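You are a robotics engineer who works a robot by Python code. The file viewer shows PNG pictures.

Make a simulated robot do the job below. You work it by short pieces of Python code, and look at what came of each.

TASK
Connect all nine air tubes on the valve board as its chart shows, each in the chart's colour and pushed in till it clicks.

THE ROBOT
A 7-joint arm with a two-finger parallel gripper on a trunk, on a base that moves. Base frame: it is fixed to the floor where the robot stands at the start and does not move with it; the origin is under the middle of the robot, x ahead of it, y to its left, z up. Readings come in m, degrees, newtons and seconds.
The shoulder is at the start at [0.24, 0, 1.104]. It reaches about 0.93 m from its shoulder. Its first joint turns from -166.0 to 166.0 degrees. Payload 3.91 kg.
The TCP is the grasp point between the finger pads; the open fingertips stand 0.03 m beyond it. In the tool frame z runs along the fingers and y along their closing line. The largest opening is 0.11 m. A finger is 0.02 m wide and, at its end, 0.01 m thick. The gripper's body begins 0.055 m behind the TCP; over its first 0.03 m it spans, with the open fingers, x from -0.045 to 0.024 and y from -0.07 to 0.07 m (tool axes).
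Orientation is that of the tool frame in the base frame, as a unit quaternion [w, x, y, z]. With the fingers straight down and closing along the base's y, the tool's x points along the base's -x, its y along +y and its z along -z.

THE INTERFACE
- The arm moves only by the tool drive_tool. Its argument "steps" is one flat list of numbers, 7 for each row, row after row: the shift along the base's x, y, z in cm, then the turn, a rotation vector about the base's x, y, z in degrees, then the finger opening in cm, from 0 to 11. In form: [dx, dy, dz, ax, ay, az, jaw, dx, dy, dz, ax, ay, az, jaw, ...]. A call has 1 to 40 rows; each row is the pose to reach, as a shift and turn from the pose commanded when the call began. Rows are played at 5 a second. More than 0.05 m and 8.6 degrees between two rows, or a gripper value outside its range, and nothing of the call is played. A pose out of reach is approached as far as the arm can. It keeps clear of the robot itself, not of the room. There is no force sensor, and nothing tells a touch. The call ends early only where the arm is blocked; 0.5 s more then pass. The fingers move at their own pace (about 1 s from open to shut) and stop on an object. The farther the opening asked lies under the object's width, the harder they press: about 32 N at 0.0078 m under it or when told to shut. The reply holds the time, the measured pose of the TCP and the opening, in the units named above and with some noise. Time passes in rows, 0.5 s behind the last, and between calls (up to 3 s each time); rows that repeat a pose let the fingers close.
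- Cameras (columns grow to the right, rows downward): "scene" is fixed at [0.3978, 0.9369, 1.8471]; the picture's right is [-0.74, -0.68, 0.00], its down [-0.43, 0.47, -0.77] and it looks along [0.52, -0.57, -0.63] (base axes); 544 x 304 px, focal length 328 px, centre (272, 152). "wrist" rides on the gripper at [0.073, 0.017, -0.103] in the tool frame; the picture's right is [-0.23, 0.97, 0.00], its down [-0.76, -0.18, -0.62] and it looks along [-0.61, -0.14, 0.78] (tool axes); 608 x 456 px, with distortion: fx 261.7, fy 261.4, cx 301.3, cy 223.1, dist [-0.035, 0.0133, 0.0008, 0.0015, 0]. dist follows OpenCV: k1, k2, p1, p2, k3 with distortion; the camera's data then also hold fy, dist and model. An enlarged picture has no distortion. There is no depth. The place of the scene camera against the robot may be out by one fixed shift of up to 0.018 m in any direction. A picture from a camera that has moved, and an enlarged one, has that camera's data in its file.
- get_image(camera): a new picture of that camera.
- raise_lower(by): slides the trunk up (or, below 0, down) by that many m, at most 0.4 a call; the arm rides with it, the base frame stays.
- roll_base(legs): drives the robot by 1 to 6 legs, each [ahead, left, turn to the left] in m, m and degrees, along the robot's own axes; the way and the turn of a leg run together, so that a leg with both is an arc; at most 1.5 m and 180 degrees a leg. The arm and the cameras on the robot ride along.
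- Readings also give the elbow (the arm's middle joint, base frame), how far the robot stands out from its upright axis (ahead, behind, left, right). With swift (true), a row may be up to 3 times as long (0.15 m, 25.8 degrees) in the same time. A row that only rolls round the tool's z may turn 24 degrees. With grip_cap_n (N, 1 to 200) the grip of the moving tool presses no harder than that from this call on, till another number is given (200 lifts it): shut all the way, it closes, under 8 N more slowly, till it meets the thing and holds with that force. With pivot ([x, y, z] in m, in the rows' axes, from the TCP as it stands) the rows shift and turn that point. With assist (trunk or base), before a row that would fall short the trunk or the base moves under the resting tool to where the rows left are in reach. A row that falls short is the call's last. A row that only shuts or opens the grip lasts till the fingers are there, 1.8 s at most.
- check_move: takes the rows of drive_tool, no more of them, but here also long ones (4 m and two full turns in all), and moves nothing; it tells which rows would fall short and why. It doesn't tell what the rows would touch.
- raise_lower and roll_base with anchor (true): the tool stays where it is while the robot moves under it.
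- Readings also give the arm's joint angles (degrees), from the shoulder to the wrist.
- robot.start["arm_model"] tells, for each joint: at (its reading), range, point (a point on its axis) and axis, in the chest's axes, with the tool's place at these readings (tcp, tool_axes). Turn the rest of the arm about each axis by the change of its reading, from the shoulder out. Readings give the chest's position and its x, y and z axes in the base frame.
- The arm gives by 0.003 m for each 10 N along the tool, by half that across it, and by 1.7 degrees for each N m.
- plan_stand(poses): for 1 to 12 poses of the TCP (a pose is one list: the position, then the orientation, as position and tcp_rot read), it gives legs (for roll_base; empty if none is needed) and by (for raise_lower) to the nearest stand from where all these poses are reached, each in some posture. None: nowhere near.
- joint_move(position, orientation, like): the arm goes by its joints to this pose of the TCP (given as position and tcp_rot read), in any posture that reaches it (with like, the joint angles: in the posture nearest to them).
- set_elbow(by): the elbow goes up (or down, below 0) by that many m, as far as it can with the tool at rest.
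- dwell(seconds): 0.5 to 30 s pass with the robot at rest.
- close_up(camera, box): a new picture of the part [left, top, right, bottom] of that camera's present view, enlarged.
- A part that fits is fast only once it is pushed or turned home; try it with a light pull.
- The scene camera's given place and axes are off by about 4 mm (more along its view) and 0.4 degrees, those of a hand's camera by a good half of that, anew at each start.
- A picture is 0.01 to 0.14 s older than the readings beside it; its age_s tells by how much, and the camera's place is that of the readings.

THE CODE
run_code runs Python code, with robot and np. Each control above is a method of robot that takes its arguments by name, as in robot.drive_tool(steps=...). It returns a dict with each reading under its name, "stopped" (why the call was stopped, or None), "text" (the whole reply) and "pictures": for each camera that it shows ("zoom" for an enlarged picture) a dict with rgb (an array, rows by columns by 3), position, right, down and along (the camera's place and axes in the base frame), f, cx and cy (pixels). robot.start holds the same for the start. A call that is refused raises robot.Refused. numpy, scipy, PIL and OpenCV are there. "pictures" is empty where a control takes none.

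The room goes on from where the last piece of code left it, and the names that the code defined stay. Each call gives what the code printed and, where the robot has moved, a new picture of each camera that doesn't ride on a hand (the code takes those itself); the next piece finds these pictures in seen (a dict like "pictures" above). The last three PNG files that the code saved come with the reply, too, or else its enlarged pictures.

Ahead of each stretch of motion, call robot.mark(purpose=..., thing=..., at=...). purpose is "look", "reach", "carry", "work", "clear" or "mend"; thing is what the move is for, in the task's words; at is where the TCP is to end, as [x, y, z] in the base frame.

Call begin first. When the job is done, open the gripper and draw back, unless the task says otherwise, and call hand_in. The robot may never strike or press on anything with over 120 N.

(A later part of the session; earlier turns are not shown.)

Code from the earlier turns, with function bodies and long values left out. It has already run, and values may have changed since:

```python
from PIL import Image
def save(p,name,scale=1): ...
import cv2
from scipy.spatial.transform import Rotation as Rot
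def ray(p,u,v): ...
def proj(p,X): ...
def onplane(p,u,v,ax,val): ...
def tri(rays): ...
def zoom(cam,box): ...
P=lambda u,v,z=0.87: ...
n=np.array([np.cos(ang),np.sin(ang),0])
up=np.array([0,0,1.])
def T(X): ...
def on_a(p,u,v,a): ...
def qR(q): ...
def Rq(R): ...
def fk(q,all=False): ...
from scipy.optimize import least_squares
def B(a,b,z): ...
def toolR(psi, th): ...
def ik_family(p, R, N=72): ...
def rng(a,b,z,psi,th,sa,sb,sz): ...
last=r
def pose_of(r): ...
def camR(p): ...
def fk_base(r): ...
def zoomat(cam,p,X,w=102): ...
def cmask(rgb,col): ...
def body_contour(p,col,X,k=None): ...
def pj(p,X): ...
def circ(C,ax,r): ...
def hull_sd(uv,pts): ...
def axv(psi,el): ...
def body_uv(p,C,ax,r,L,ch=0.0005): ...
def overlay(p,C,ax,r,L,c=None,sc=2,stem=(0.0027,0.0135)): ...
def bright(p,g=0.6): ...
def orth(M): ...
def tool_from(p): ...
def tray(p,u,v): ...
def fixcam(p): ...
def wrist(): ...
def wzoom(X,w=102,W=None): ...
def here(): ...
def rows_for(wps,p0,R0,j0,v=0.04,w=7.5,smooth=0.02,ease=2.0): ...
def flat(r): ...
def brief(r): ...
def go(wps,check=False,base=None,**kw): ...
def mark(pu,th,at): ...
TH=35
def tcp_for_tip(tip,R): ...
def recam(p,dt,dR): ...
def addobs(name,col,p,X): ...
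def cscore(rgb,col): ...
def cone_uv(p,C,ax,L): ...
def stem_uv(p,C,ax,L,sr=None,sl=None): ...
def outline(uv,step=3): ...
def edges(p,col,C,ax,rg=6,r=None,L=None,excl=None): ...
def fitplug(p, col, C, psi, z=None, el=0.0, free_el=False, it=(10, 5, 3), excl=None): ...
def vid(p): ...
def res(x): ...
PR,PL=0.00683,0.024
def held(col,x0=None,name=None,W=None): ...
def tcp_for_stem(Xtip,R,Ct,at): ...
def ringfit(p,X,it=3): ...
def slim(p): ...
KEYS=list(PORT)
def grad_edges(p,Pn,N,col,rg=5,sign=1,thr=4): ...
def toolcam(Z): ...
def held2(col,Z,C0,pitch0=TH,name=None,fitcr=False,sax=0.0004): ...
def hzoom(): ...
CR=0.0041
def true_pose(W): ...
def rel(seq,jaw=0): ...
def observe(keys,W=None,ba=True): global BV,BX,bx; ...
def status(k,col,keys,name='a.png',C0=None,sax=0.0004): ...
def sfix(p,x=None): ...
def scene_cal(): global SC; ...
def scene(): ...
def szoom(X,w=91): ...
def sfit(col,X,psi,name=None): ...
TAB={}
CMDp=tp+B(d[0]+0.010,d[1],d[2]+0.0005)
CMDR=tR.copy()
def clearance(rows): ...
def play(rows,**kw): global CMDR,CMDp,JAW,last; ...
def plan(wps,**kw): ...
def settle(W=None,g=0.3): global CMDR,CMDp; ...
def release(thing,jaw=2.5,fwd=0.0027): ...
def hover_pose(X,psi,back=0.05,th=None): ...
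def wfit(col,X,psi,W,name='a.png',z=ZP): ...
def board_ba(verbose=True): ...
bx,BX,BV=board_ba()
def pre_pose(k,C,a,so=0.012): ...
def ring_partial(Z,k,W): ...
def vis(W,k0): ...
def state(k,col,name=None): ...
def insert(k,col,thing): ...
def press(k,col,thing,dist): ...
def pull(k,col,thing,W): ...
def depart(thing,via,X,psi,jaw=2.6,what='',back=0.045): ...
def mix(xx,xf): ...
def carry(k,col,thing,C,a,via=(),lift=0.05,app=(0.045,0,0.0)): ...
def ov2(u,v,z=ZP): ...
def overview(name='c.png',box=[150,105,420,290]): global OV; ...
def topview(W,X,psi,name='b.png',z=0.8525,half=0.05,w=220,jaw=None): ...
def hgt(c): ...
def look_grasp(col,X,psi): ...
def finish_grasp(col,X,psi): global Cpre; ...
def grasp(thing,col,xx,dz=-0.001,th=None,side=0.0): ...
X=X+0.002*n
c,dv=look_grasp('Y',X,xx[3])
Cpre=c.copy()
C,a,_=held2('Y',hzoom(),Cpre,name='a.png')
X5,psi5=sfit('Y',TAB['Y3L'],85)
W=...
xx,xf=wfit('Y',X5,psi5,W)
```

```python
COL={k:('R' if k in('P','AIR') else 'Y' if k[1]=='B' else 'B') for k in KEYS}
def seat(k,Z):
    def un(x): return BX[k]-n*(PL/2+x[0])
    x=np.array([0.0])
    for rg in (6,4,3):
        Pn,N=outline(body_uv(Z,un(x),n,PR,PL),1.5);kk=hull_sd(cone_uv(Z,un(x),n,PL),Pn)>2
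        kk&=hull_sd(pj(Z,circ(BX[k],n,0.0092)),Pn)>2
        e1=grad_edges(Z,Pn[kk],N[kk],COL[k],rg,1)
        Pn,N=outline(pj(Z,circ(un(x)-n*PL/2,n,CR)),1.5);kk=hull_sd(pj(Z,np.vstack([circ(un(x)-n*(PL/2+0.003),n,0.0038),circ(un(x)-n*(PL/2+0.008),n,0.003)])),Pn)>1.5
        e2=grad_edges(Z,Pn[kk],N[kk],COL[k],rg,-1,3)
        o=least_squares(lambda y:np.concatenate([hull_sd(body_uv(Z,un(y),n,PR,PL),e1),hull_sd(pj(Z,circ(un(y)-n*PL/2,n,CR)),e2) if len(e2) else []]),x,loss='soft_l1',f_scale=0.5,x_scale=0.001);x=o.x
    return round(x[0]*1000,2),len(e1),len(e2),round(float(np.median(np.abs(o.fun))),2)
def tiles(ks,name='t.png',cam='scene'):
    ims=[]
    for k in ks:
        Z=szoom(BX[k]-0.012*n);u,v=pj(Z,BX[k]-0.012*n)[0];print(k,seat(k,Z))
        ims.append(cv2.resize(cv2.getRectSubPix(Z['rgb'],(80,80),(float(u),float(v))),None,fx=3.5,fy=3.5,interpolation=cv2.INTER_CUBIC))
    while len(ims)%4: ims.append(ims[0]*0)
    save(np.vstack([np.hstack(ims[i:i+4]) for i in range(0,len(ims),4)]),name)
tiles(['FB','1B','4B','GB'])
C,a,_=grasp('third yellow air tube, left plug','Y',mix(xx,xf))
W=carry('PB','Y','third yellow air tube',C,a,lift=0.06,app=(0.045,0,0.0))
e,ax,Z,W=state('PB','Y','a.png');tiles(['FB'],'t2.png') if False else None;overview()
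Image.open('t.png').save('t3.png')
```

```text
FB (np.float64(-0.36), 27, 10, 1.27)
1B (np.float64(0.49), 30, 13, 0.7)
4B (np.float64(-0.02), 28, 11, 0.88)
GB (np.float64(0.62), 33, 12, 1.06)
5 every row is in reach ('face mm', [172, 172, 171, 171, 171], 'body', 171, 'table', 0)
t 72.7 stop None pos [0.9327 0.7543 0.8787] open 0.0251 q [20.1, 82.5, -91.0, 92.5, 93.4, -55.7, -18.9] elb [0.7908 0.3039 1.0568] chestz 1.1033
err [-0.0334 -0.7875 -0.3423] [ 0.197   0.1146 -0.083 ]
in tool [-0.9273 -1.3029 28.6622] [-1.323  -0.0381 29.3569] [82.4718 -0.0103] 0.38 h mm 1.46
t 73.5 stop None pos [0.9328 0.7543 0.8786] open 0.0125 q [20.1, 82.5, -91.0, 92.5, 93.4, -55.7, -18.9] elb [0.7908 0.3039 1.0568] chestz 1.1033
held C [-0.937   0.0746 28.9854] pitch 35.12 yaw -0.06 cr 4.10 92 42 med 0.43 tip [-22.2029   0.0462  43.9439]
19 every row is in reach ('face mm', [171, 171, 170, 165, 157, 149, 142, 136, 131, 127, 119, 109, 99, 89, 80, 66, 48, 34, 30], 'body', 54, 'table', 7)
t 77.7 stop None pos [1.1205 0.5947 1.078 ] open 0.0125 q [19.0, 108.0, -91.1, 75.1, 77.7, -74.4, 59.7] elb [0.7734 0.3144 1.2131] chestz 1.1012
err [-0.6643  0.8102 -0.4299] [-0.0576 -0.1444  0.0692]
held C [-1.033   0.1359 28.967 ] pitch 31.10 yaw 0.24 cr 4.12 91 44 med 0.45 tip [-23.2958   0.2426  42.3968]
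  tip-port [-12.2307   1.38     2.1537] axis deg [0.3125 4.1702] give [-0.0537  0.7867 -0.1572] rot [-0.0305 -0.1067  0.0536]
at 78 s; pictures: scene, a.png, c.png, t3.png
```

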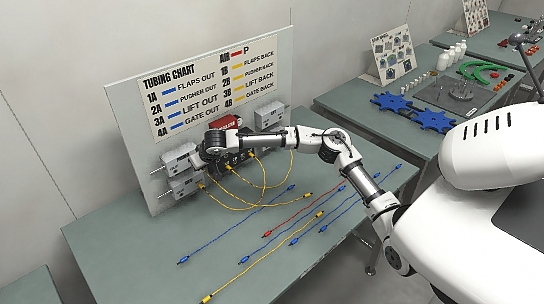

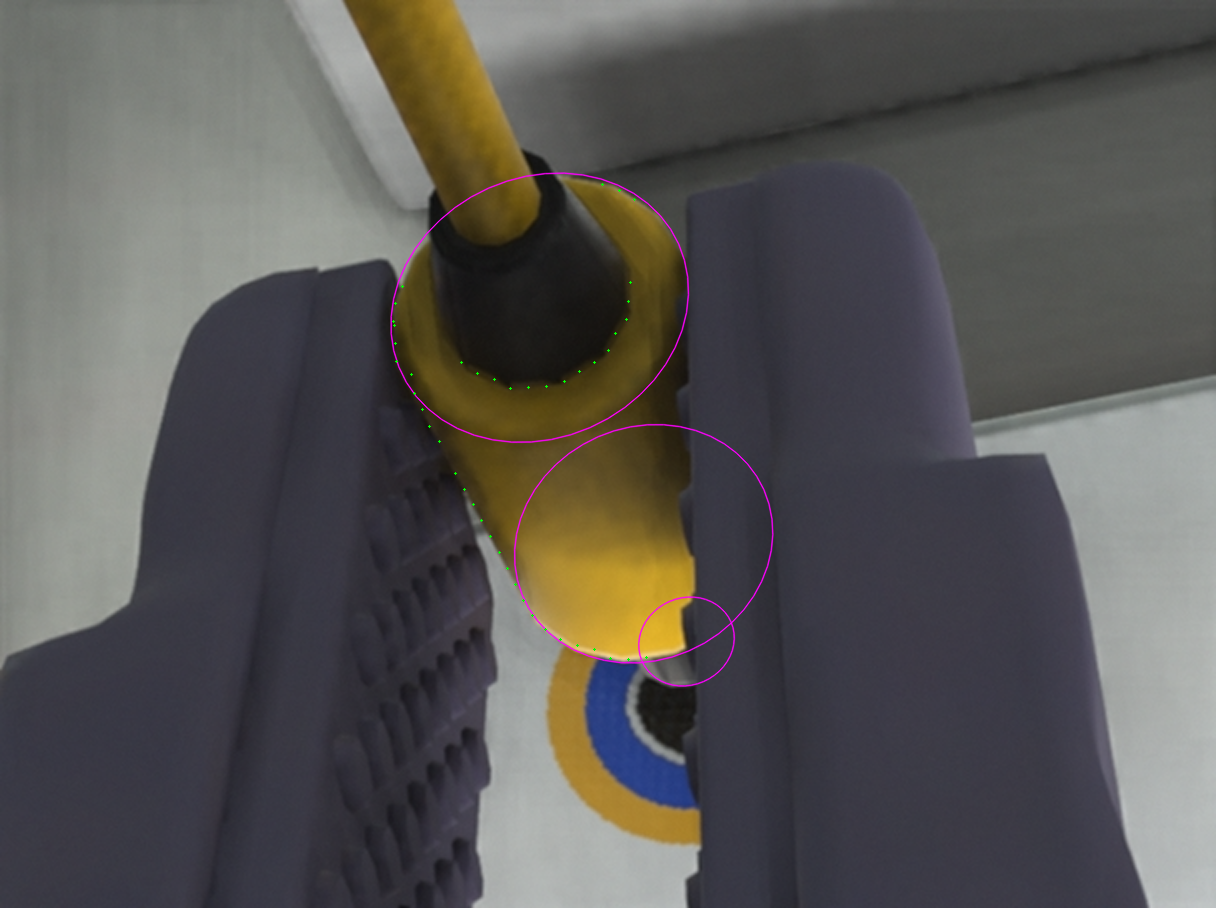

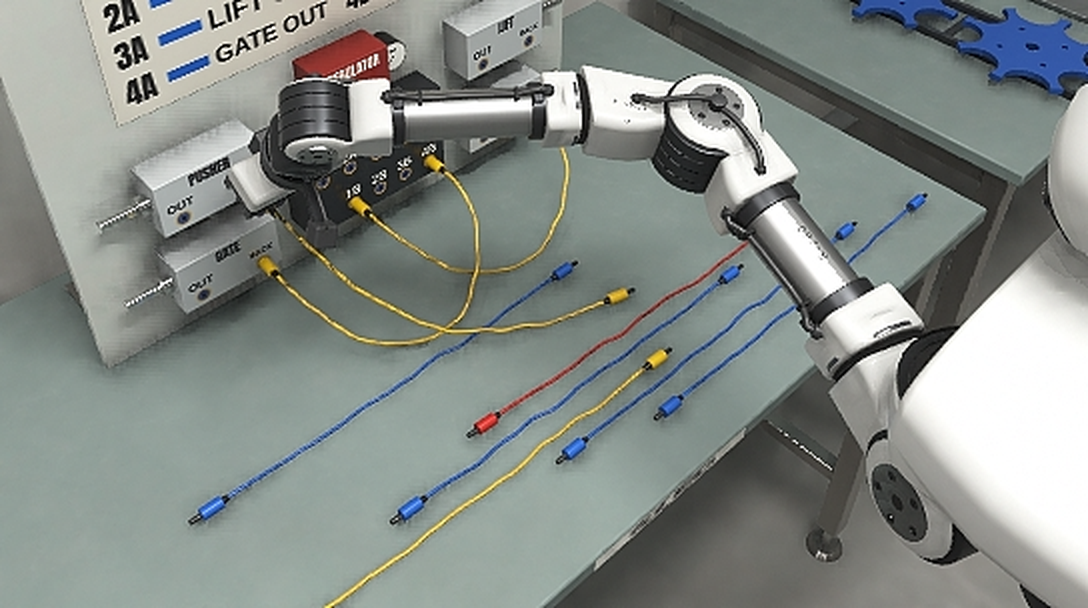

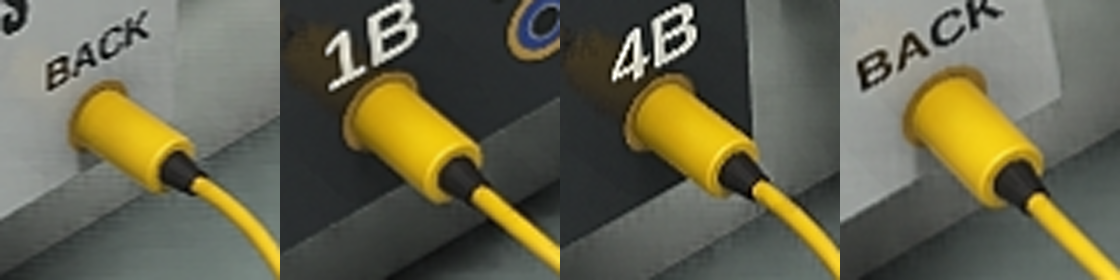

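```python
BIAS=B(0,0.0,0.00045)
def insert(k,col,thing):
    e,ax,Z,W=state(k,col);rp=ring_partial(Z,k,W);print('ring',rp)
    if rp is not None and np.abs(rp[0]).max()>0.8: raise RuntimeError('ring off')
    d=T(BIAS)-e
    if np.abs(d[1:]).max()>0.007 or np.abs(ax[1:]).max()>0.2 or d[0]<0.005: raise RuntimeError('not lined up')
    rv=np.cross(B(*ax),n);arm=BX[k]+B(*e)-true_pose(W)[0]
    if np.degrees(np.linalg.norm(rv))<1.5: rv=rv*0
    def row(f,da):
        Rr=Rot.from_rotvec(rv*f);return list((B(da,d[1]*f,d[2]*f)+arm-Rr.apply(arm))*100)+list(np.degrees(rv*f))+[0]
    mark('work','push '+thing+' in till it clicks',CMDp+B(d[0]+0.013,d[1],d[2]))
    rows=([row(0.55,d[0]*0.15)] if np.any(rv) else [])+[row(1,d[0]*0.4),row(1,d[0]-0.002),row(1,d[0]+0.002),row(1,d[0]+0.006)]
    play(rows)
    e,ax2,Z,W=state(k,col,'a.png')
    if e[0]<0.0025 or np.abs(e[1:]).max()>0.0018: raise RuntimeError('did not enter')
    press(k,col,thing,0.015)
def held2w(col,Z,name=None):
    global PITCH
    C,a,x=held2(col,Z,Cpre,pitch0=PITCH,name=name);PITCH=np.degrees(x[3]);return C,a,x
PITCH=31
def state(k,col,name=None):
    W=wrist();observe(vis(W,k)[:4],W);Z=hzoom();C,a,_=held2w(col,Z,name=name)
    tp,tR=true_pose(W);e=T(tp+tR@(C+a*0.026)-BX[k]);ax=T(tR@a)
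    print('  tip-port',e*1000,'axis deg',np.degrees(ax[1:]),'give',T(tp-CMDp)*1000,'rot',T(Rot.from_matrix(tR@CMDR.T).as_rotvec(degrees=True)));return e,ax,Z,W
insert('PB','Y','third yellow air tube at PUSHER BACK')
overview()
X6,psi6=sfit('Y',ov2(620,294),-115,'b.png')
```

```text
held C [-1.0381  0.1354 28.9803] pitch 31.09 yaw 0.20 cr 4.12 91 44 med 0.45 tip [-23.3024   0.2274  42.4076]
  tip-port [-12.1505   1.3512   2.0994] axis deg [0.2799 4.1767] give [-0.0483  0.7661 -0.183 ] rot [-0.0305 -0.1065  0.0534]
ring (array([0.033 , 0.0807]), 58, np.float64(0.01580865838216646))
t 79.1 stop None pos [1.1397 0.5951 1.079 ] open 0.0125 q [14.8, 106.8, -91.2, 65.1, 81.6, -76.6, 52.9] elb [0.7856 0.339  1.2093] chestz 1.1046
held C [-1.0232  0.1941 28.8587] pitch 30.82 yaw 0.46 cr 4.12 82 44 med 0.63 tip [-23.3515   0.4029  42.1779]
  tip-port [5.2974 0.1762 0.7407] axis deg [0.1344 0.084 ] give [-0.6375  0.8023 -0.0255] rot [ 0.1544  0.0904 -0.0675]
t 80.0 stop None pos [1.147  0.5946 1.0794] open 0.0125 q [12.8, 106.1, -91.1, 60.8, 81.9, -77.1, 50.3] elb [0.7874 0.3501 1.2032] chestz 1.1052
held C [-1.0574  0.1207 28.9538] pitch 30.58 yaw 0.26 cr 4.13 74 44 med 0.49 tip [-23.442    0.2381  42.1794]
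  tip-port [13.043   1.169   0.7654] axis deg [-0.0266 -0.4534] give [-7.5938  2.0443  0.5012] rot [-0.037   0.8682 -0.0276]
t 80.9 stop None pos [1.148  0.5938 1.0795] open 0.0125 q [14.1, 106.2, -90.9, 63.4, 80.7, -76.3, 52.1] elb [0.7831 0.3446 1.2041] chestz 1.1059
held C [-1.0679  0.123  29.0176] pitch 30.58 yaw 0.23 cr 4.15 79 45 med 0.52 tip [-23.4508   0.2295  42.2461]
  tip-port [13.3752  0.0774  0.7808] axis deg [-0.0023  0.7524] give [ 2.8637  0.8227 -0.3347] rot [ 0.231  -0.3451  0.0231]
OK PB
scene plug [0.9044 0.2798 0.8573] -119.28186361039141 30 0.46
at 81 s; pictures: scene, a.png, c.png, b.png
```

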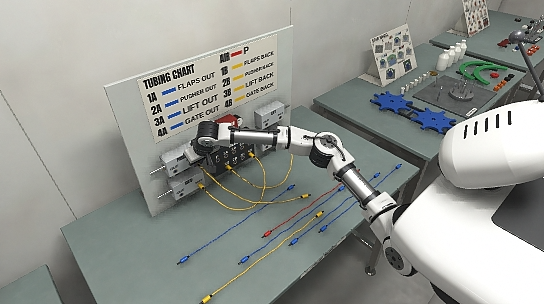

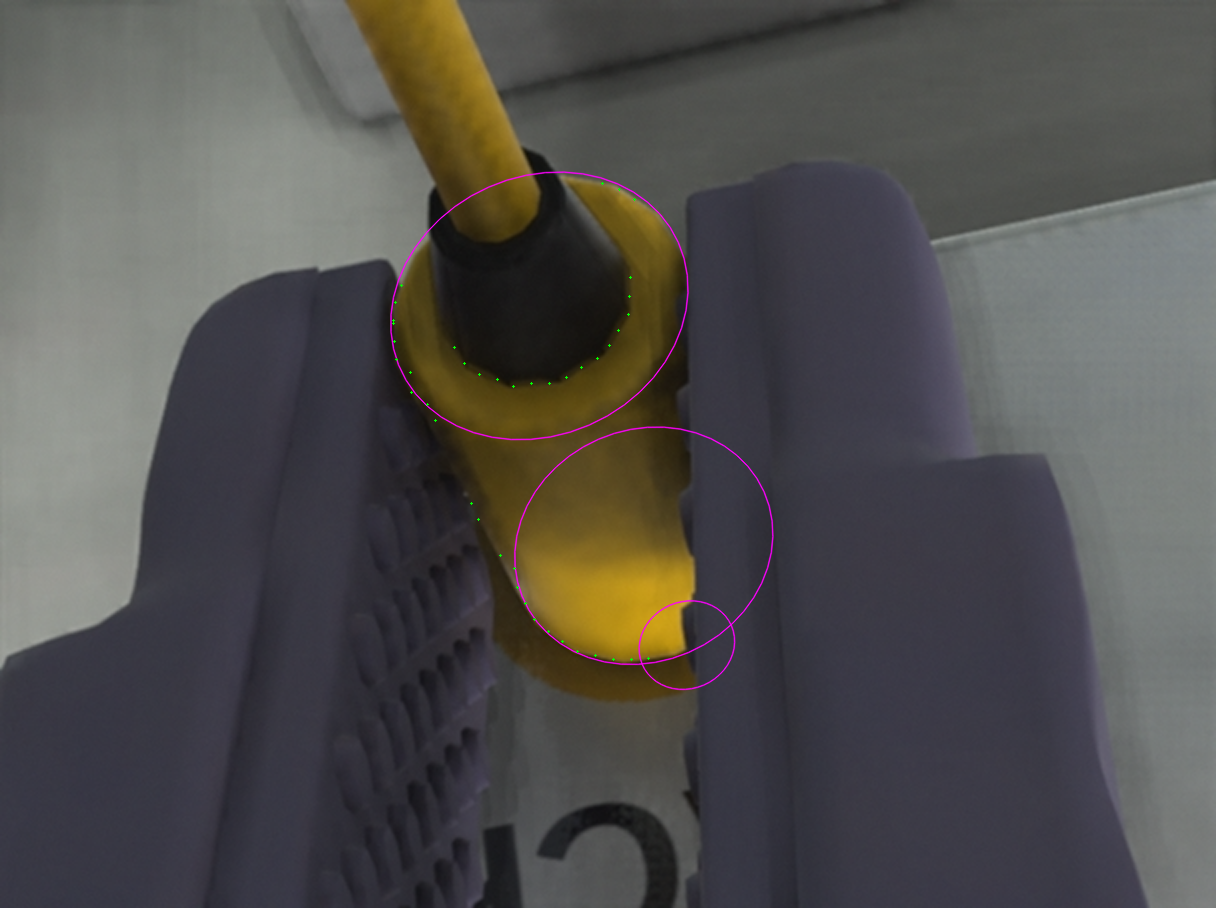

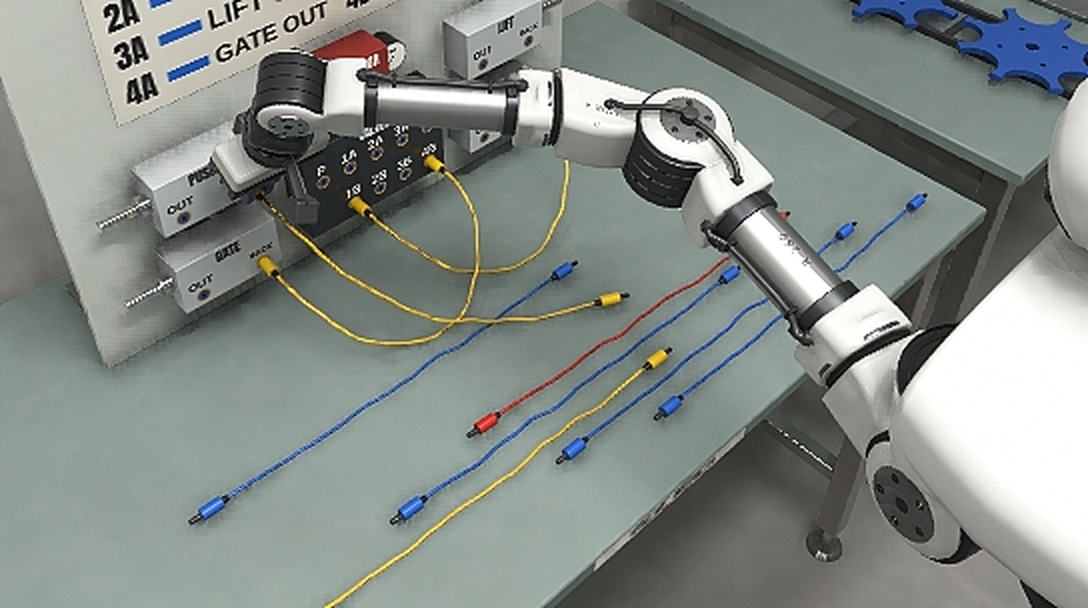

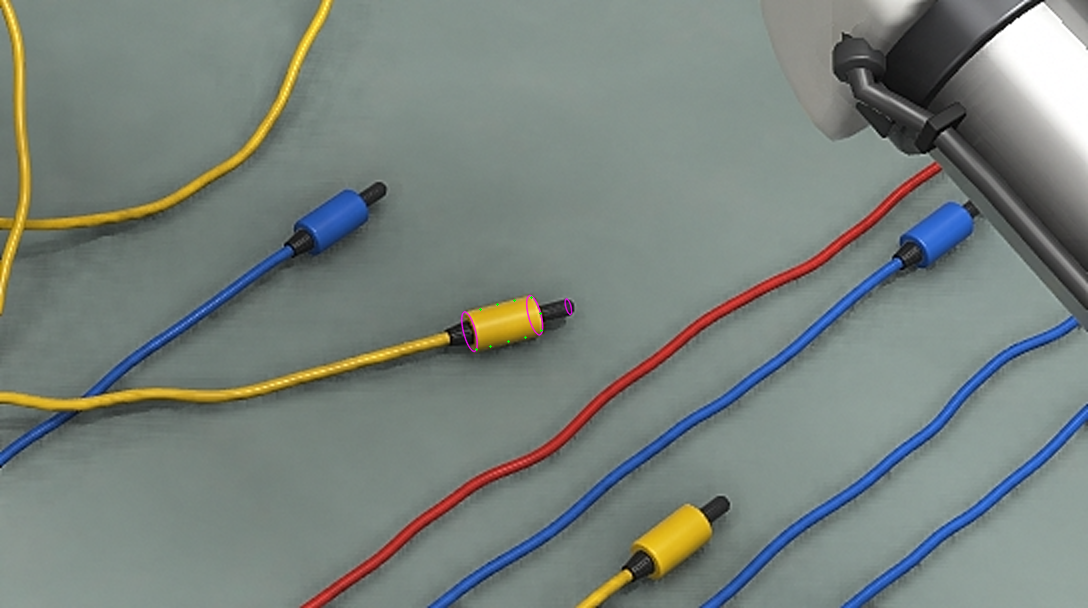

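```python
def sim_q(p,R):
    Cc=np.array(last['chest axes']).T;pc=Cc.T@(p-np.array(last['chest position']))
    return [(int(f[0]),np.round(f[1]).astype(int).tolist()) for f in ik_family(pc,Cc.T@R,36) if f[3]>0 and f[1][5]<0 and 0<f[0]<120]
hov,Rg=hover_pose(X6,psi6,0.04)
for s_ in sim_q(hov,Rg): print(s_)
try: rows=plan([(CMDp-0.05*CMDR[:,2]-0.005*n,CMDR,2.5,0.025),(B(1.0,0.47,1.10),toolR(-45,TH),2.6),(hov,Rg,2.6),(hov+0.04*Rg[:,2],Rg,2.6)])
except Exception as ex: print(ex)
```

```text
(40, [32, 123, -130, 98, 112, -85, 160])
(50, [37, 117, -121, 98, 105, -92, 162])
(60, [41, 110, -113, 98, 99, -100, 164])
(70, [43, 103, -105, 98, 93, -107, 165])
(80, [45, 96, -99, 98, 86, -115, 165])
21 every row is in reach ('face mm', [10, 21, 35, 52, 70, 88, 107, 127, 136, 139, 140, 142, 145, 149, 154, 156, 151, 142, 140, 143, 145], 'body', 27, 'table', 1)
at 81 s; pictures: scene
```

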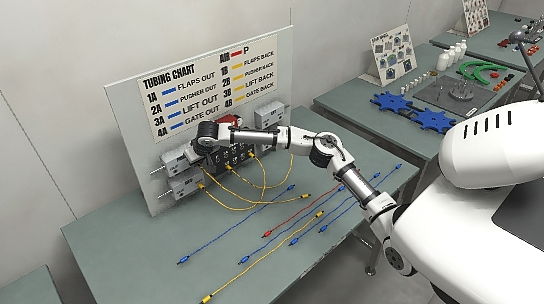

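```python
W=depart('third yellow air tube in PUSHER BACK',[(1.0,0.47,1.10,-45)],X6,psi6,jaw=2.6,what='third yellow air tube, other plug',back=0.04)
xx,xf=wfit('Y',X6,psi6,W);topview(W,mix(xx,xf)[:3],np.degrees(xx[3]));overview()
```

```text
t 81.8 stop None pos [1.1476 0.5941 1.0783] open 0.0244 q [13.8, 106.1, -90.7, 62.6, 80.9, -76.6, 51.3] elb [0.7856 0.3441 1.2034] chestz 1.1059
20 every row is in reach ('face mm', [8, 18, 33, 49, 68, 87, 106, 126, 136, 139, 140, 142, 145, 149, 154, 157, 151, 143, 137, 136], 'body', 24, 'table', 34)
t 86.3 stop None pos [0.92   0.3174 0.9134] open 0.0257 q [41.6, 108.2, -110.0, 97.6, 96.8, -102.3, 164.2] elb [0.7229 0.1889 1.2053] chestz 1.1026
err [ 0.5446 -0.6021 -0.5409] [-0.0328 -0.1304  0.1549]
plug [0.9051 0.2785 0.8573] -119.27 131 0.42 | free [0.9054 0.2791 0.8577] [-119.2505    0.1238] 0.31
at 86 s; pictures: scene, a.png, b.png, c.png
```

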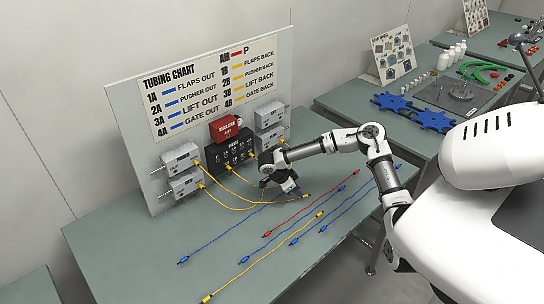

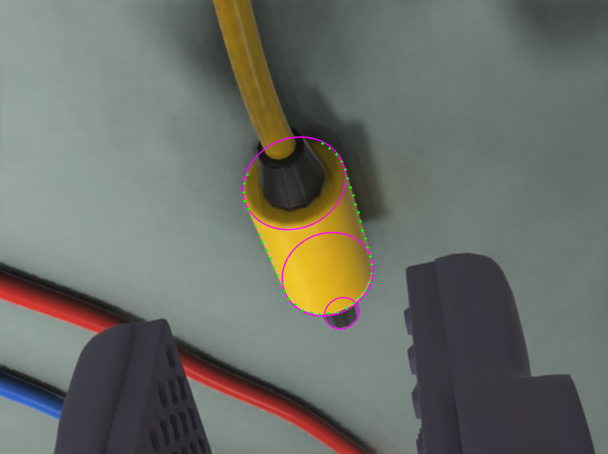

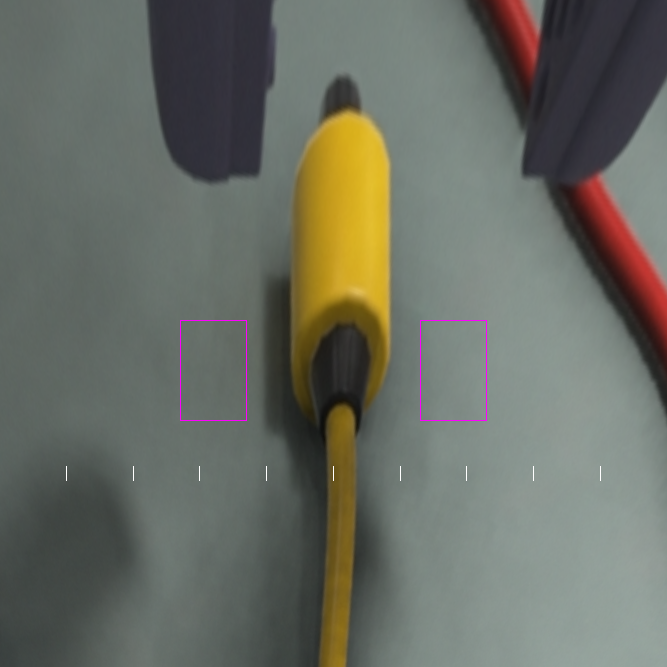

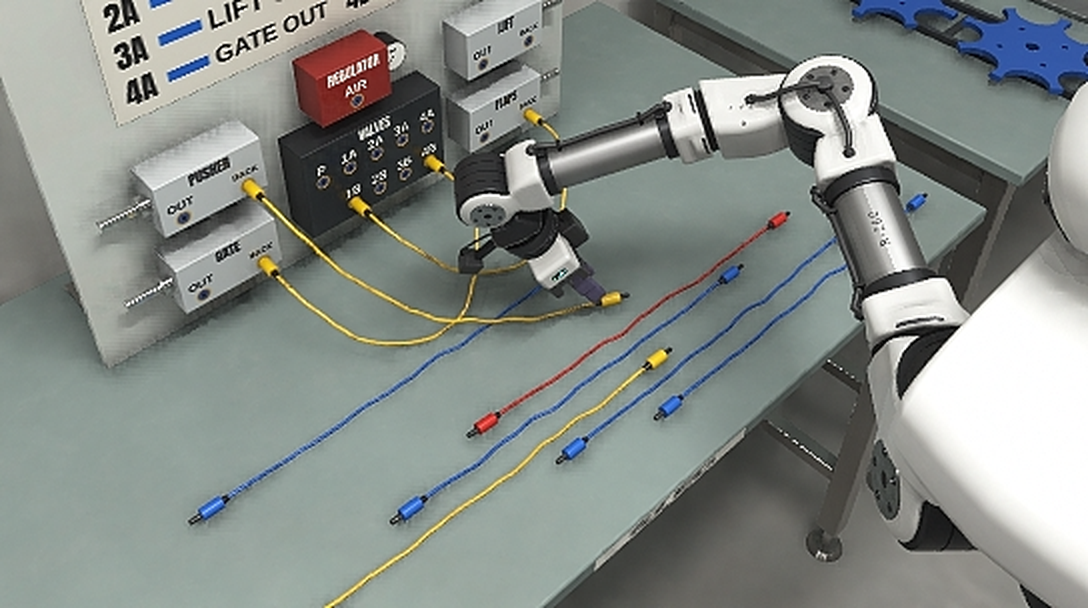

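```python
PITCH=35
C,a,_=grasp('third yellow air tube, other plug','Y',mix(xx,xf))
W=carry('2B','Y','third yellow air tube',C,a,lift=0.07,app=(0.045,0,0.015))
e,ax,Z,W=state('2B','Y','a.png');overview()
```

```text
5 every row is in reach ('face mm', [137, 139, 142, 144, 144], 'body', 136, 'table', 0)
t 87.6 stop None pos [0.9133 0.2943 0.8808] open 0.0257 q [44.0, 105.6, -112.3, 99.1, 93.1, -99.8, 164.2] elb [0.7175 0.1738 1.1881] chestz 1.1026
err [-0.1086 -0.4863 -0.3019] [-0.0898 -0.0689  0.1775]
in tool [ 0.1644 -0.8253 27.6199] [-0.3238 -0.1906 28.6529] [-119.4413   -0.5628] 0.47 h mm 1.57
t 88.4 stop None pos [0.9133 0.2943 0.8808] open 0.0125 q [44.0, 105.6, -112.3, 99.1, 93.1, -99.8, 164.2] elb [0.7175 0.1738 1.1881] chestz 1.1026
held C [ 0.0228  0.0987 28.1511] pitch 35.10 yaw -0.30 cr 4.11 95 42 med 0.38 tip [-21.2501  -0.0395  43.0992]
23 every row is in reach ('face mm', [144, 144, 143, 144, 148, 154, 156, 147, 140, 134, 128, 124, 120, 118, 110, 101, 93, 85, 76, 63, 46, 33, 28], 'body', 53, 'table', 7)
t 93.4 stop None pos [1.123  0.4217 0.9708] open 0.0125 q [40.9, 101.2, -96.5, 88.0, 73.5, -61.2, 54.6] elb [0.7281 0.1888 1.171 ] chestz 1.1029
err [ 1.5059  1.4166 -0.5726] [-0.0427  0.0416 -0.097 ]
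held C [-0.0222  0.0242 28.4887] pitch 34.75 yaw -0.91 cr 4.11 83 42 med 0.58 tip [-21.3831  -0.3868  43.3057]
  tip-port [-10.3483   0.9423  -0.2948] axis deg [-1.0034  0.3112] give [ 0.9858  0.9536 -0.4497] rot [-0.0321  0.0264 -0.0687]
at 93 s; pictures: scene, b.png, a.png, c.png
```

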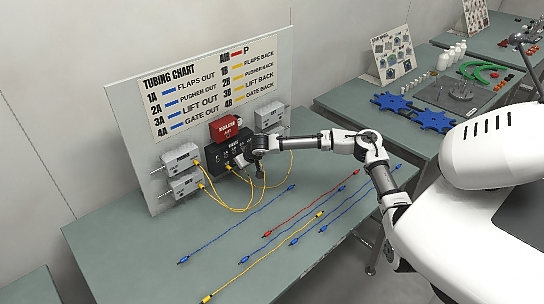

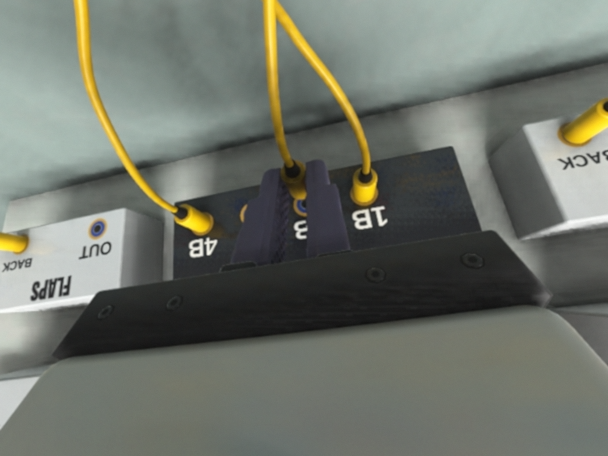

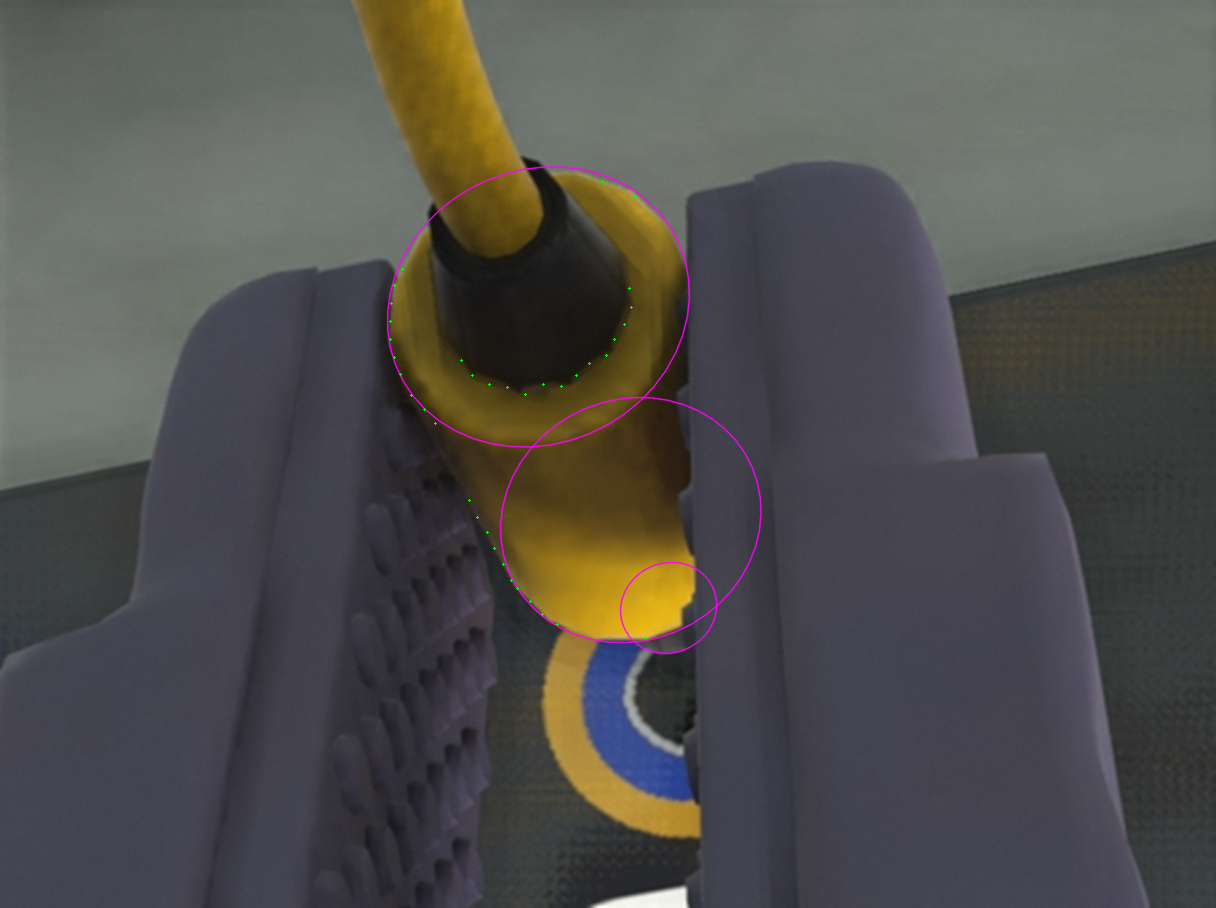

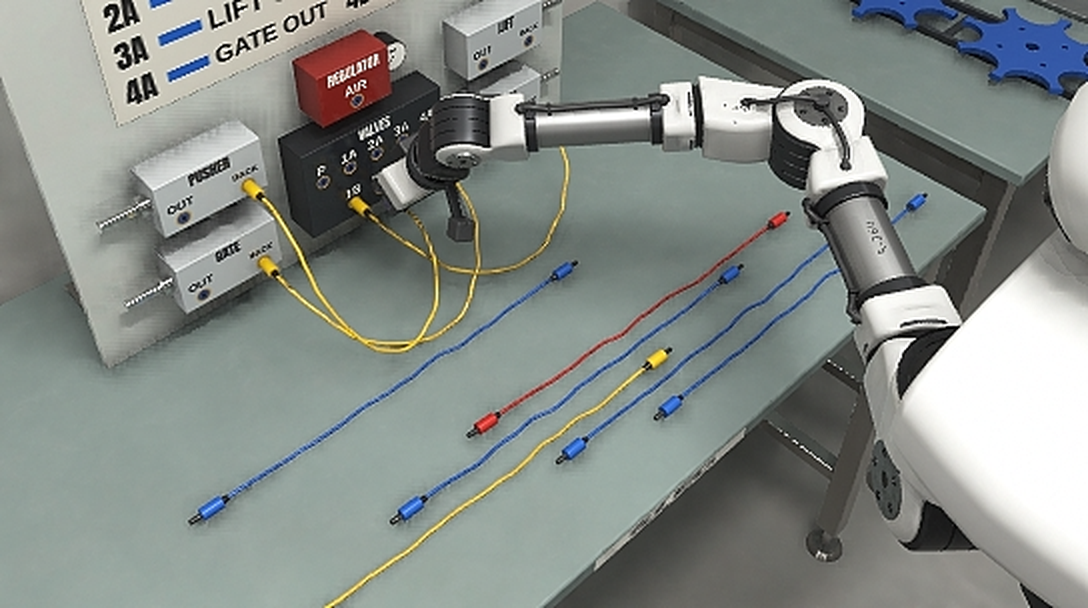

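```python
def insert(k,col,thing):
    e,ax,Z,W=state(k,col);rp=ring_partial(Z,k,W);print('ring',rp)
    d=T(BIAS)-e
    if rp is None or rp[1]<25 or rp[2]>0.05 or np.abs(rp[0]).max()>1.5: raise RuntimeError('ring off')
    d[1:]+=rp[0]/1000*0.8
    if np.abs(d[1:]).max()>0.007 or np.abs(ax[1:]).max()>0.2 or d[0]<0.005: raise RuntimeError('not lined up')
    rv=np.cross(B(*ax),n);arm=BX[k]+B(*e)-true_pose(W)[0]
    if np.degrees(np.linalg.norm(rv))<1.5: rv=rv*0
    def row(f,da):
        Rr=Rot.from_rotvec(rv*f);return list((B(da,d[1]*f,d[2]*f)+arm-Rr.apply(arm))*100)+list(np.degrees(rv*f))+[0]
    mark('work','push '+thing+' in till it clicks',CMDp+B(d[0]+0.013,d[1],d[2]))
    rows=([row(0.55,d[0]*0.15)] if np.any(rv) else [])+[row(1,d[0]*0.4),row(1,d[0]-0.002),row(1,d[0]+0.002),row(1,d[0]+0.006)]
    play(rows)
    e,ax2,Z,W=state(k,col,'a.png')
    if e[0]<0.0025 or np.abs(e[1:]).max()>0.002: raise RuntimeError('did not enter')
    press(k,col,thing,0.015)
insert('2B','Y','third yellow air tube at 2B')
X7,psi7=sfit('Y',TAB['Y4R'],-95)
def stop_view(X,psi,name='b.png',z=0.8525,half=0.05,jaw=2.2):
    Z=szoom(X);f=axv(np.radians(psi),0);s_=np.cross(up,f);g=np.arange(-half,half,0.00015)
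    S_,F_=np.meshgrid(-g,-g);Q=np.array([X[0],X[1],z])+S_.ravel()[:,None]*s_+F_.ravel()[:,None]*f;uv=pj(Z,Q)-0.5
    im=cv2.remap(Z['rgb'],uv[:,0].reshape(S_.shape).astype(np.float32),uv[:,1].reshape(S_.shape).astype(np.float32),cv2.INTER_CUBIC)
    px=lambda s,f_:(int((half-s)/0.00015),int((half-f_)/0.00015));j=jaw/200
    for sg in(-1,1): cv2.rectangle(im,px(sg*j,-0.013),px(sg*(j+0.01),0.002),(255,0,255),1)
    for t in np.arange(-0.04,0.041,0.01): cv2.line(im,px(t,-0.02),px(t,-0.022),(255,255,255),1)
    save(im,name)
stop_view(X7,psi7)
for s_ in sim_q(*hover_pose(X7,psi7,0.0)): print(s_)
```

```text
held C [-0.0341  0.0147 28.5307] pitch 34.73 yaw -0.94 cr 4.11 80 42 med 0.56 tip [-21.4004  -0.4117  43.3394]
  tip-port [-10.3244   0.9149  -0.3236] axis deg [-1.0372  0.333 ] give [ 0.9745  0.9483 -0.4567] rot [-0.032   0.0265 -0.0688]
ring (array([ 0.504 , -0.0685]), 67, np.float64(0.018103206908261574))
t 94.6 stop None pos [1.1376 0.4199 0.9729] open 0.0125 q [39.2, 100.5, -96.2, 84.1, 74.3, -61.4, 52.1] elb [0.7397 0.1958 1.1649] chestz 1.1029
held C [ 0.01    0.0489 28.3806] pitch 34.76 yaw -0.83 cr 4.11 79 42 med 0.50 tip [-21.3468  -0.3271  43.2045]
  tip-port [4.1938 0.6082 1.3093] axis deg [-0.9393  0.0756] give [-0.6157  1.0588  0.507 ] rot [ 0.0171  0.2434 -0.0819]
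t 95.6 stop None pos [1.1473 0.4203 0.973 ] open 0.0125 q [37.4, 100.4, -96.7, 80.7, 75.9, -61.2, 49.8] elb [0.7459 0.2057 1.1631] chestz 1.1029
held C [ 0.0309  0.2013 28.3151] pitch 34.49 yaw -0.04 cr 4.11 81 43 med 0.79 tip [-21.3996   0.1816  43.037 ]
  tip-port [12.6219  1.1645  0.2713] axis deg [-0.1113 -0.3522] give [-6.8445  1.1571 -0.2275] rot [-0.1532  0.949  -0.0392]
t 96.4 stop None pos [1.1486 0.4197 0.9707] open 0.0125 q [38.4, 100.4, -96.6, 82.4, 74.2, -60.3, 51.4] elb [0.7424 0.1981 1.1666] chestz 1.1024
held C [ 0.0604  0.1942 28.2825] pitch 34.58 yaw -0.13 cr 4.12 86 43 med 0.68 tip [-21.3454   0.1374  43.0402]
  tip-port [13.9101 -0.4466  1.8179] axis deg [-0.1367  0.839 ] give [ 3.8066 -0.4881  0.4101] rot [-0.071  -0.338   0.0165]
OK 2B
scene plug [0.8022 0.3087 0.8573] -95.9429568372915 31 0.47
(50, [46, 121, -118, 130, 91, -84, 167])
(60, [50, 113, -112, 130, 86, -93, 166])
(70, [54, 104, -106, 130, 82, -102, 165])
(80, [56, 95, -102, 130, 77, -111, 164])
at 96 s; pictures: scene, a.png, b.png
```

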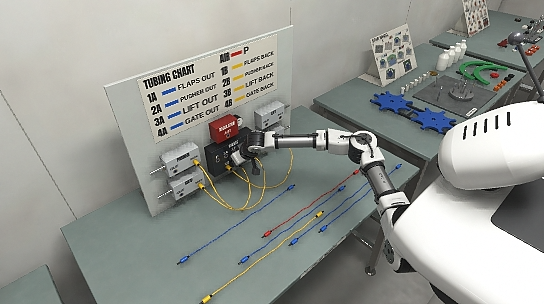

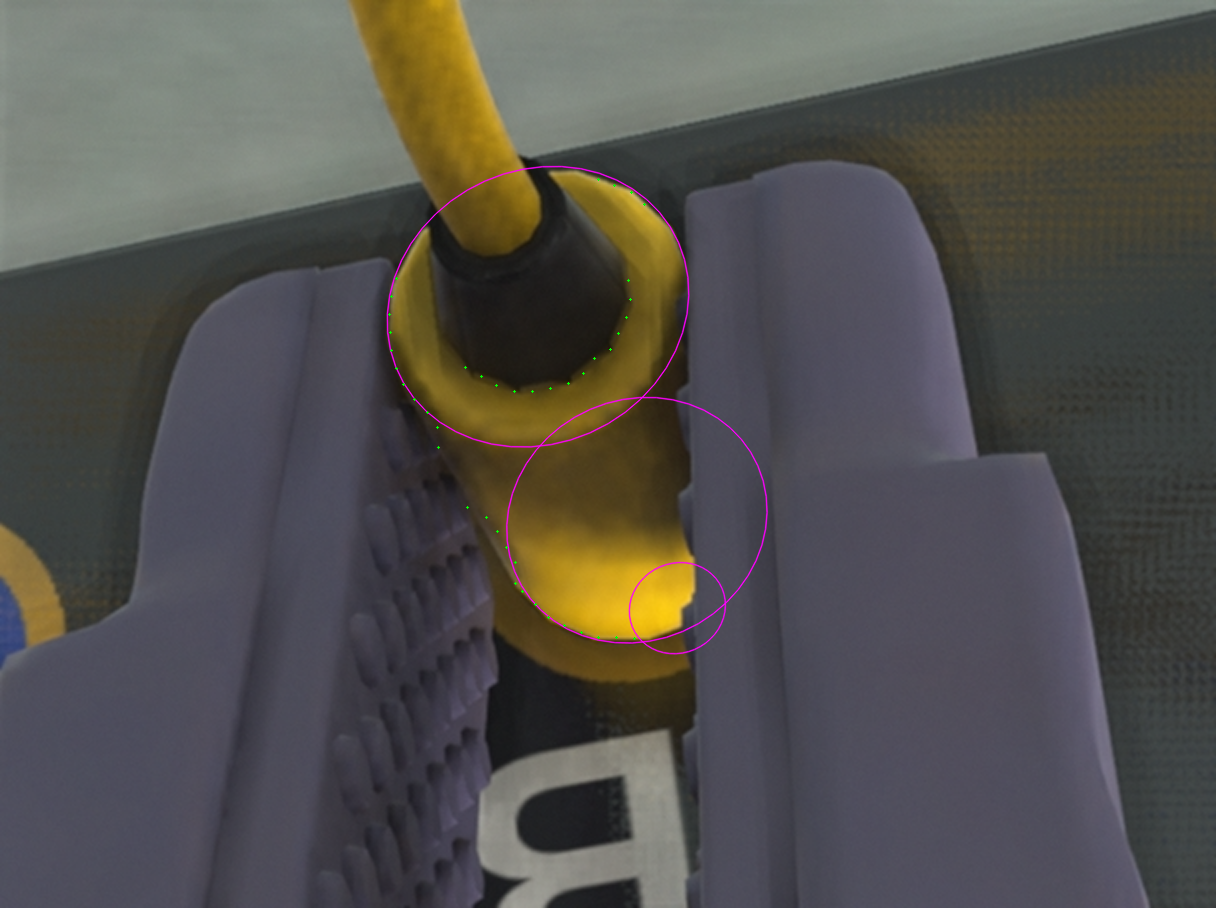

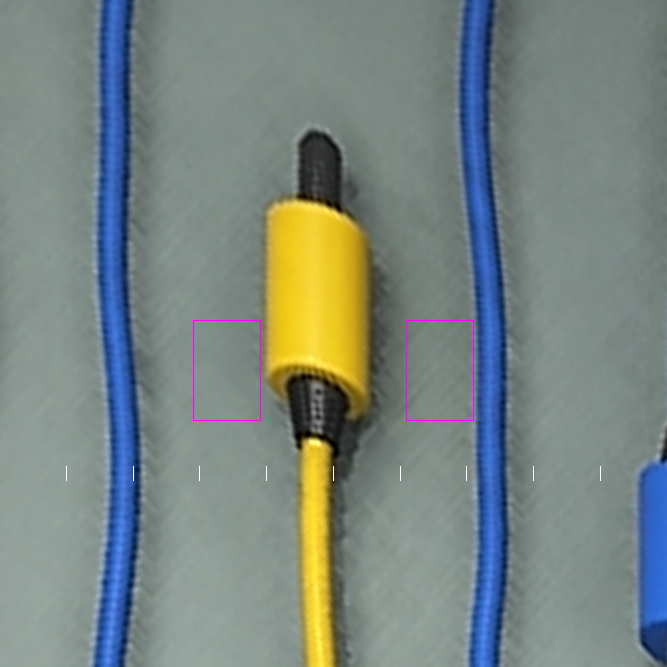

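```python
hov,Rg=hover_pose(X7,psi7,0.04)
rows=plan([(CMDp-0.05*CMDR[:,2]-0.005*n,CMDR,2.5,0.025),(B(0.97,0.38,1.02),toolR(-45,TH),2.6),(hov,Rg,2.6),(hov+0.04*Rg[:,2],Rg,2.6)])
W=depart('third yellow air tube in 2B',[(0.97,0.38,1.02,-45)],X7,psi7,jaw=2.05,what='fourth yellow air tube, right plug',back=0.04)
xx,xf=wfit('Y',X7,psi7,W);topview(W,mix(xx,xf)[:3],np.degrees(xx[3]));overview()
```

```text
18 every row is in reach ('face mm', [10, 21, 37, 57, 79, 103, 127, 151, 171, 188, 205, 222, 241, 261, 282, 297, 301, 301], 'body', 34, 'table', 1)
t 97.4 stop None pos [1.1487 0.4197 0.9707] open 0.0244 q [38.2, 100.2, -96.5, 82.0, 74.5, -60.6, 51.0] elb [0.7438 0.2009 1.1644] chestz 1.1039
17 every row is in reach ('face mm', [7, 18, 34, 54, 77, 101, 125, 150, 171, 187, 204, 222, 240, 260, 281, 296, 301], 'body', 32, 'table', 34)
t 101.3 stop None pos [0.8014 0.3499 0.9141] open 0.0206 q [51.0, 106.8, -101.8, 129.7, 87.8, -104.5, 167.0] elb [0.6876 0.1486 1.1985] chestz 1.1035
err [-0.5413  0.4717  0.4134] [-0.1543 -0.1405 -0.0061]
plug [0.8016 0.3074 0.8573] -96.63 131 0.54 | free [0.8017 0.3086 0.858 ] [-96.6374   0.0607] 0.3
at 101 s; pictures: scene, a.png, b.png, c.png
```

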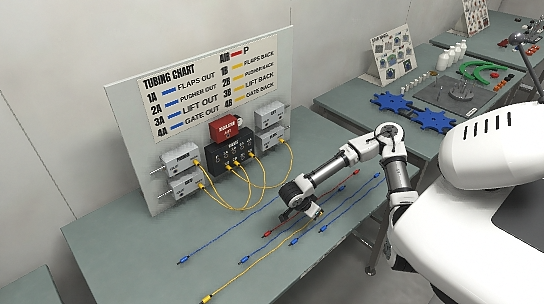

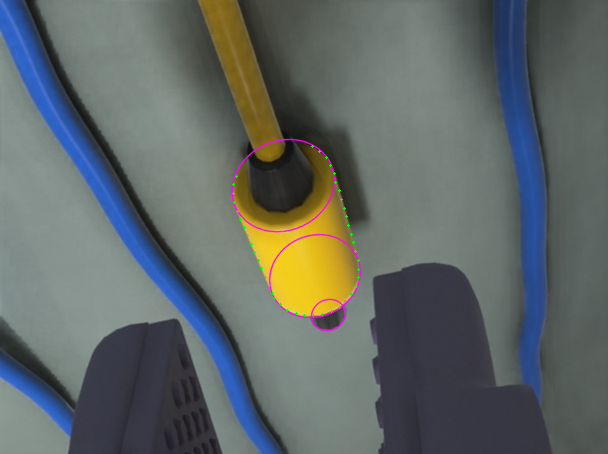

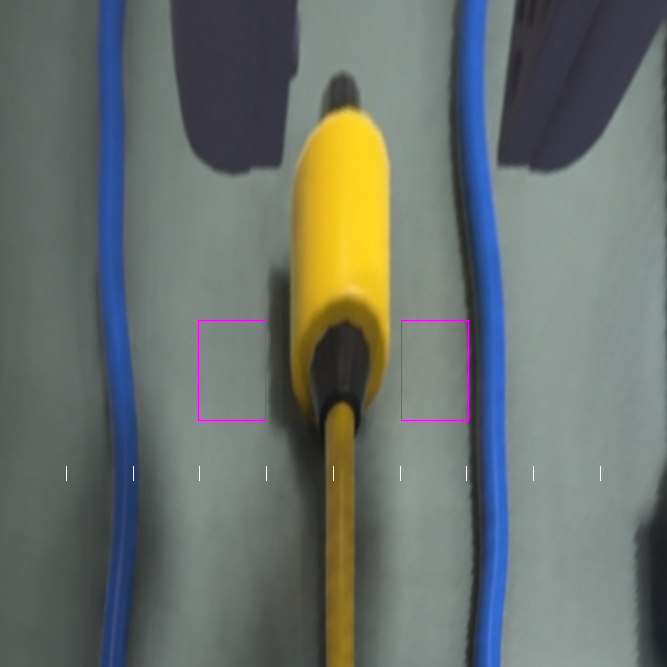

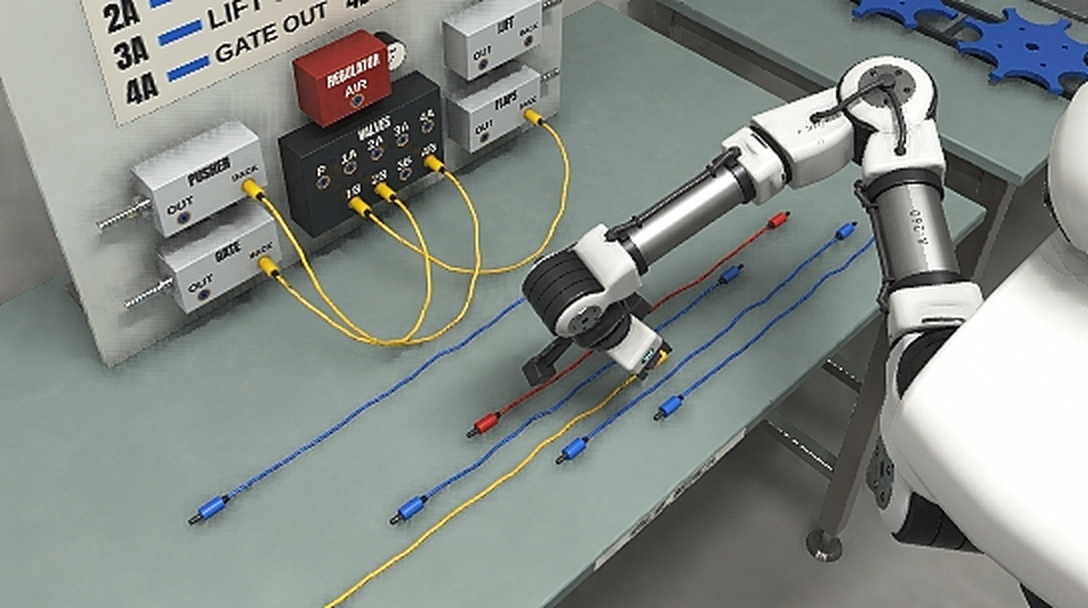

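```python
def trail(tail,pts):
    tail=np.array(tail,float);out=[tail.copy()]
    for A_,B_ in zip(pts[:-1],pts[1:]):
        for f in np.linspace(0,1,60):
            H=np.array(A_)*(1-f)+np.array(B_)*f;h=H[2]-0.857;Le=np.sqrt(max(0.51**2-1.0*h*h,0.01))-0.28*h
            dv=H[:2]-tail;D=np.linalg.norm(dv)
            if D>Le: tail=tail+dv/D*(D-Le);out.append(tail.copy())
    dv=tail-H[:2];return np.array(out),np.degrees(np.arctan2(dv[1],dv[0]))-5.5
for via in [[(0.81,0.31,0.92),(1.09,0.165,1.054)],[(0.81,0.34,0.93),(0.98,0.36,1.06),(1.09,0.165,1.054)],[(0.81,0.34,0.93),(0.98,0.42,1.06),(1.03,0.2,1.06),(1.09,0.165,1.054)],[(0.81,0.34,0.93),(1.02,0.42,1.06),(1.03,0.2,1.06),(1.09,0.165,1.054)],[(0.81,0.34,0.93),(1.02,0.40,1.05),(1.0,0.14,1.05),(1.09,0.165,1.054)]]:
    o_,hd=trail((0.8125,0.8145),[(0.802,0.308,0.857)]+via+[(1.164,0.165,1.054)])
    print(o_[-1],round(hd),'a at b=.66,.53:',[round(float(np.interp(-b,-o_[:,1],o_[:,0])),3) for b in (0.66,0.53)])
o_,hd=trail((0.908,0.263),[(0.934,0.772,0.857),(0.934,0.766,0.925),(1.093,0.595,1.054),(1.164,0.595,1.054)]);print('check on tube 3',o_[-1],hd)
```

```text
[0.9135 0.4962] 122 a at b=.66,.53: [0.835, 0.892]
[0.9342 0.5109] 118 a at b=.66,.53: [0.864, 0.923]
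[0.9342 0.5109] 118 a at b=.66,.53: [0.873, 0.923]
[0.9393 0.5142] 117 a at b=.66,.53: [0.881, 0.93]
[0.9288 0.5072] 119 a at b=.66,.53: [0.875, 0.915]
check on tube 3 [0.9089 0.2802] -134.52501619857802
at 101 s; pictures: none, as the robot has not moved
```

```python
def via_plug(v):
    R=toolR(v[3],TH);return tuple(T(tcp_for_tip(B(*v[:3]),R)))+(v[3],)
PITCH=35
C,a,_=grasp('fourth yellow air tube, right plug','Y',mix(xx,xf),side=0.001)
W=carry('LB','Y','fourth yellow air tube',C,a,via=[via_plug((0.99,0.41,1.06,-65)),via_plug((1.04,0.21,1.06,-30))],lift=0.06,app=(0.04,0,0.0))
PITCH=32;e,ax,Z,W=state('LB','Y','a.png');overview()
```

```text
5 every row is in reach ('face mm', [301, 300, 300, 299, 299], 'body', 299, 'table', 0)
t 102.6 stop None pos [0.8031 0.3247 0.8815] open 0.0206 q [53.5, 104.4, -106.6, 129.6, 82.0, -102.1, 165.7] elb [0.6773 0.1287 1.181 ] chestz 1.1035
err [-0.8445 -0.3065 -0.2219] [-0.0845 -0.1147  0.0778]
in tool [ 0.4154 -0.3473 28.977 ] [-0.4007 -0.2351 28.8137] [-96.8325   0.3196] 0.54 h mm 0.9
t 103.4 stop None pos [0.8031 0.3248 0.8815] open 0.0123 q [53.5, 104.4, -106.6, 129.6, 81.9, -102.1, 165.7] elb [0.6773 0.1287 1.181 ] chestz 1.1035
held C [ 0.3191 -0.101  28.8682] pitch 35.13 yaw -0.48 cr 4.11 97 43 med 0.50 tip [-20.9435  -0.3192  43.83  ]
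21 every row is in reach ('face mm', [299, 299, 296, 280, 253, 226, 199, 173, 150, 137, 134, 133, 130, 123, 112, 98, 83, 67, 48, 34, 29], 'body', 53, 'table', 8)
t 108.0 stop None pos [1.1231 0.1654 1.079 ] open 0.0123 q [58.3, 98.1, -78.7, 72.1, 85.1, -69.3, 15.7] elb [0.6585 0.1053 1.1617] chestz 1.1036
err [-0.2967  0.6554 -0.2021] [-0.1753 -0.0011 -0.0399]
held C [ 0.326   0.0502 29.3028] pitch 34.78 yaw -0.41 cr 4.13 82 44 med 0.77 tip [-21.0284  -0.1358  44.1336]
  tip-port [-12.0194   0.6883  -0.0868] axis deg [-0.449   0.3715] give [-0.1765  0.4557 -0.2116] rot [-0.1221 -0.0124 -0.0284]
at 108 s; pictures: scene, b.png, a.png, c.png
```

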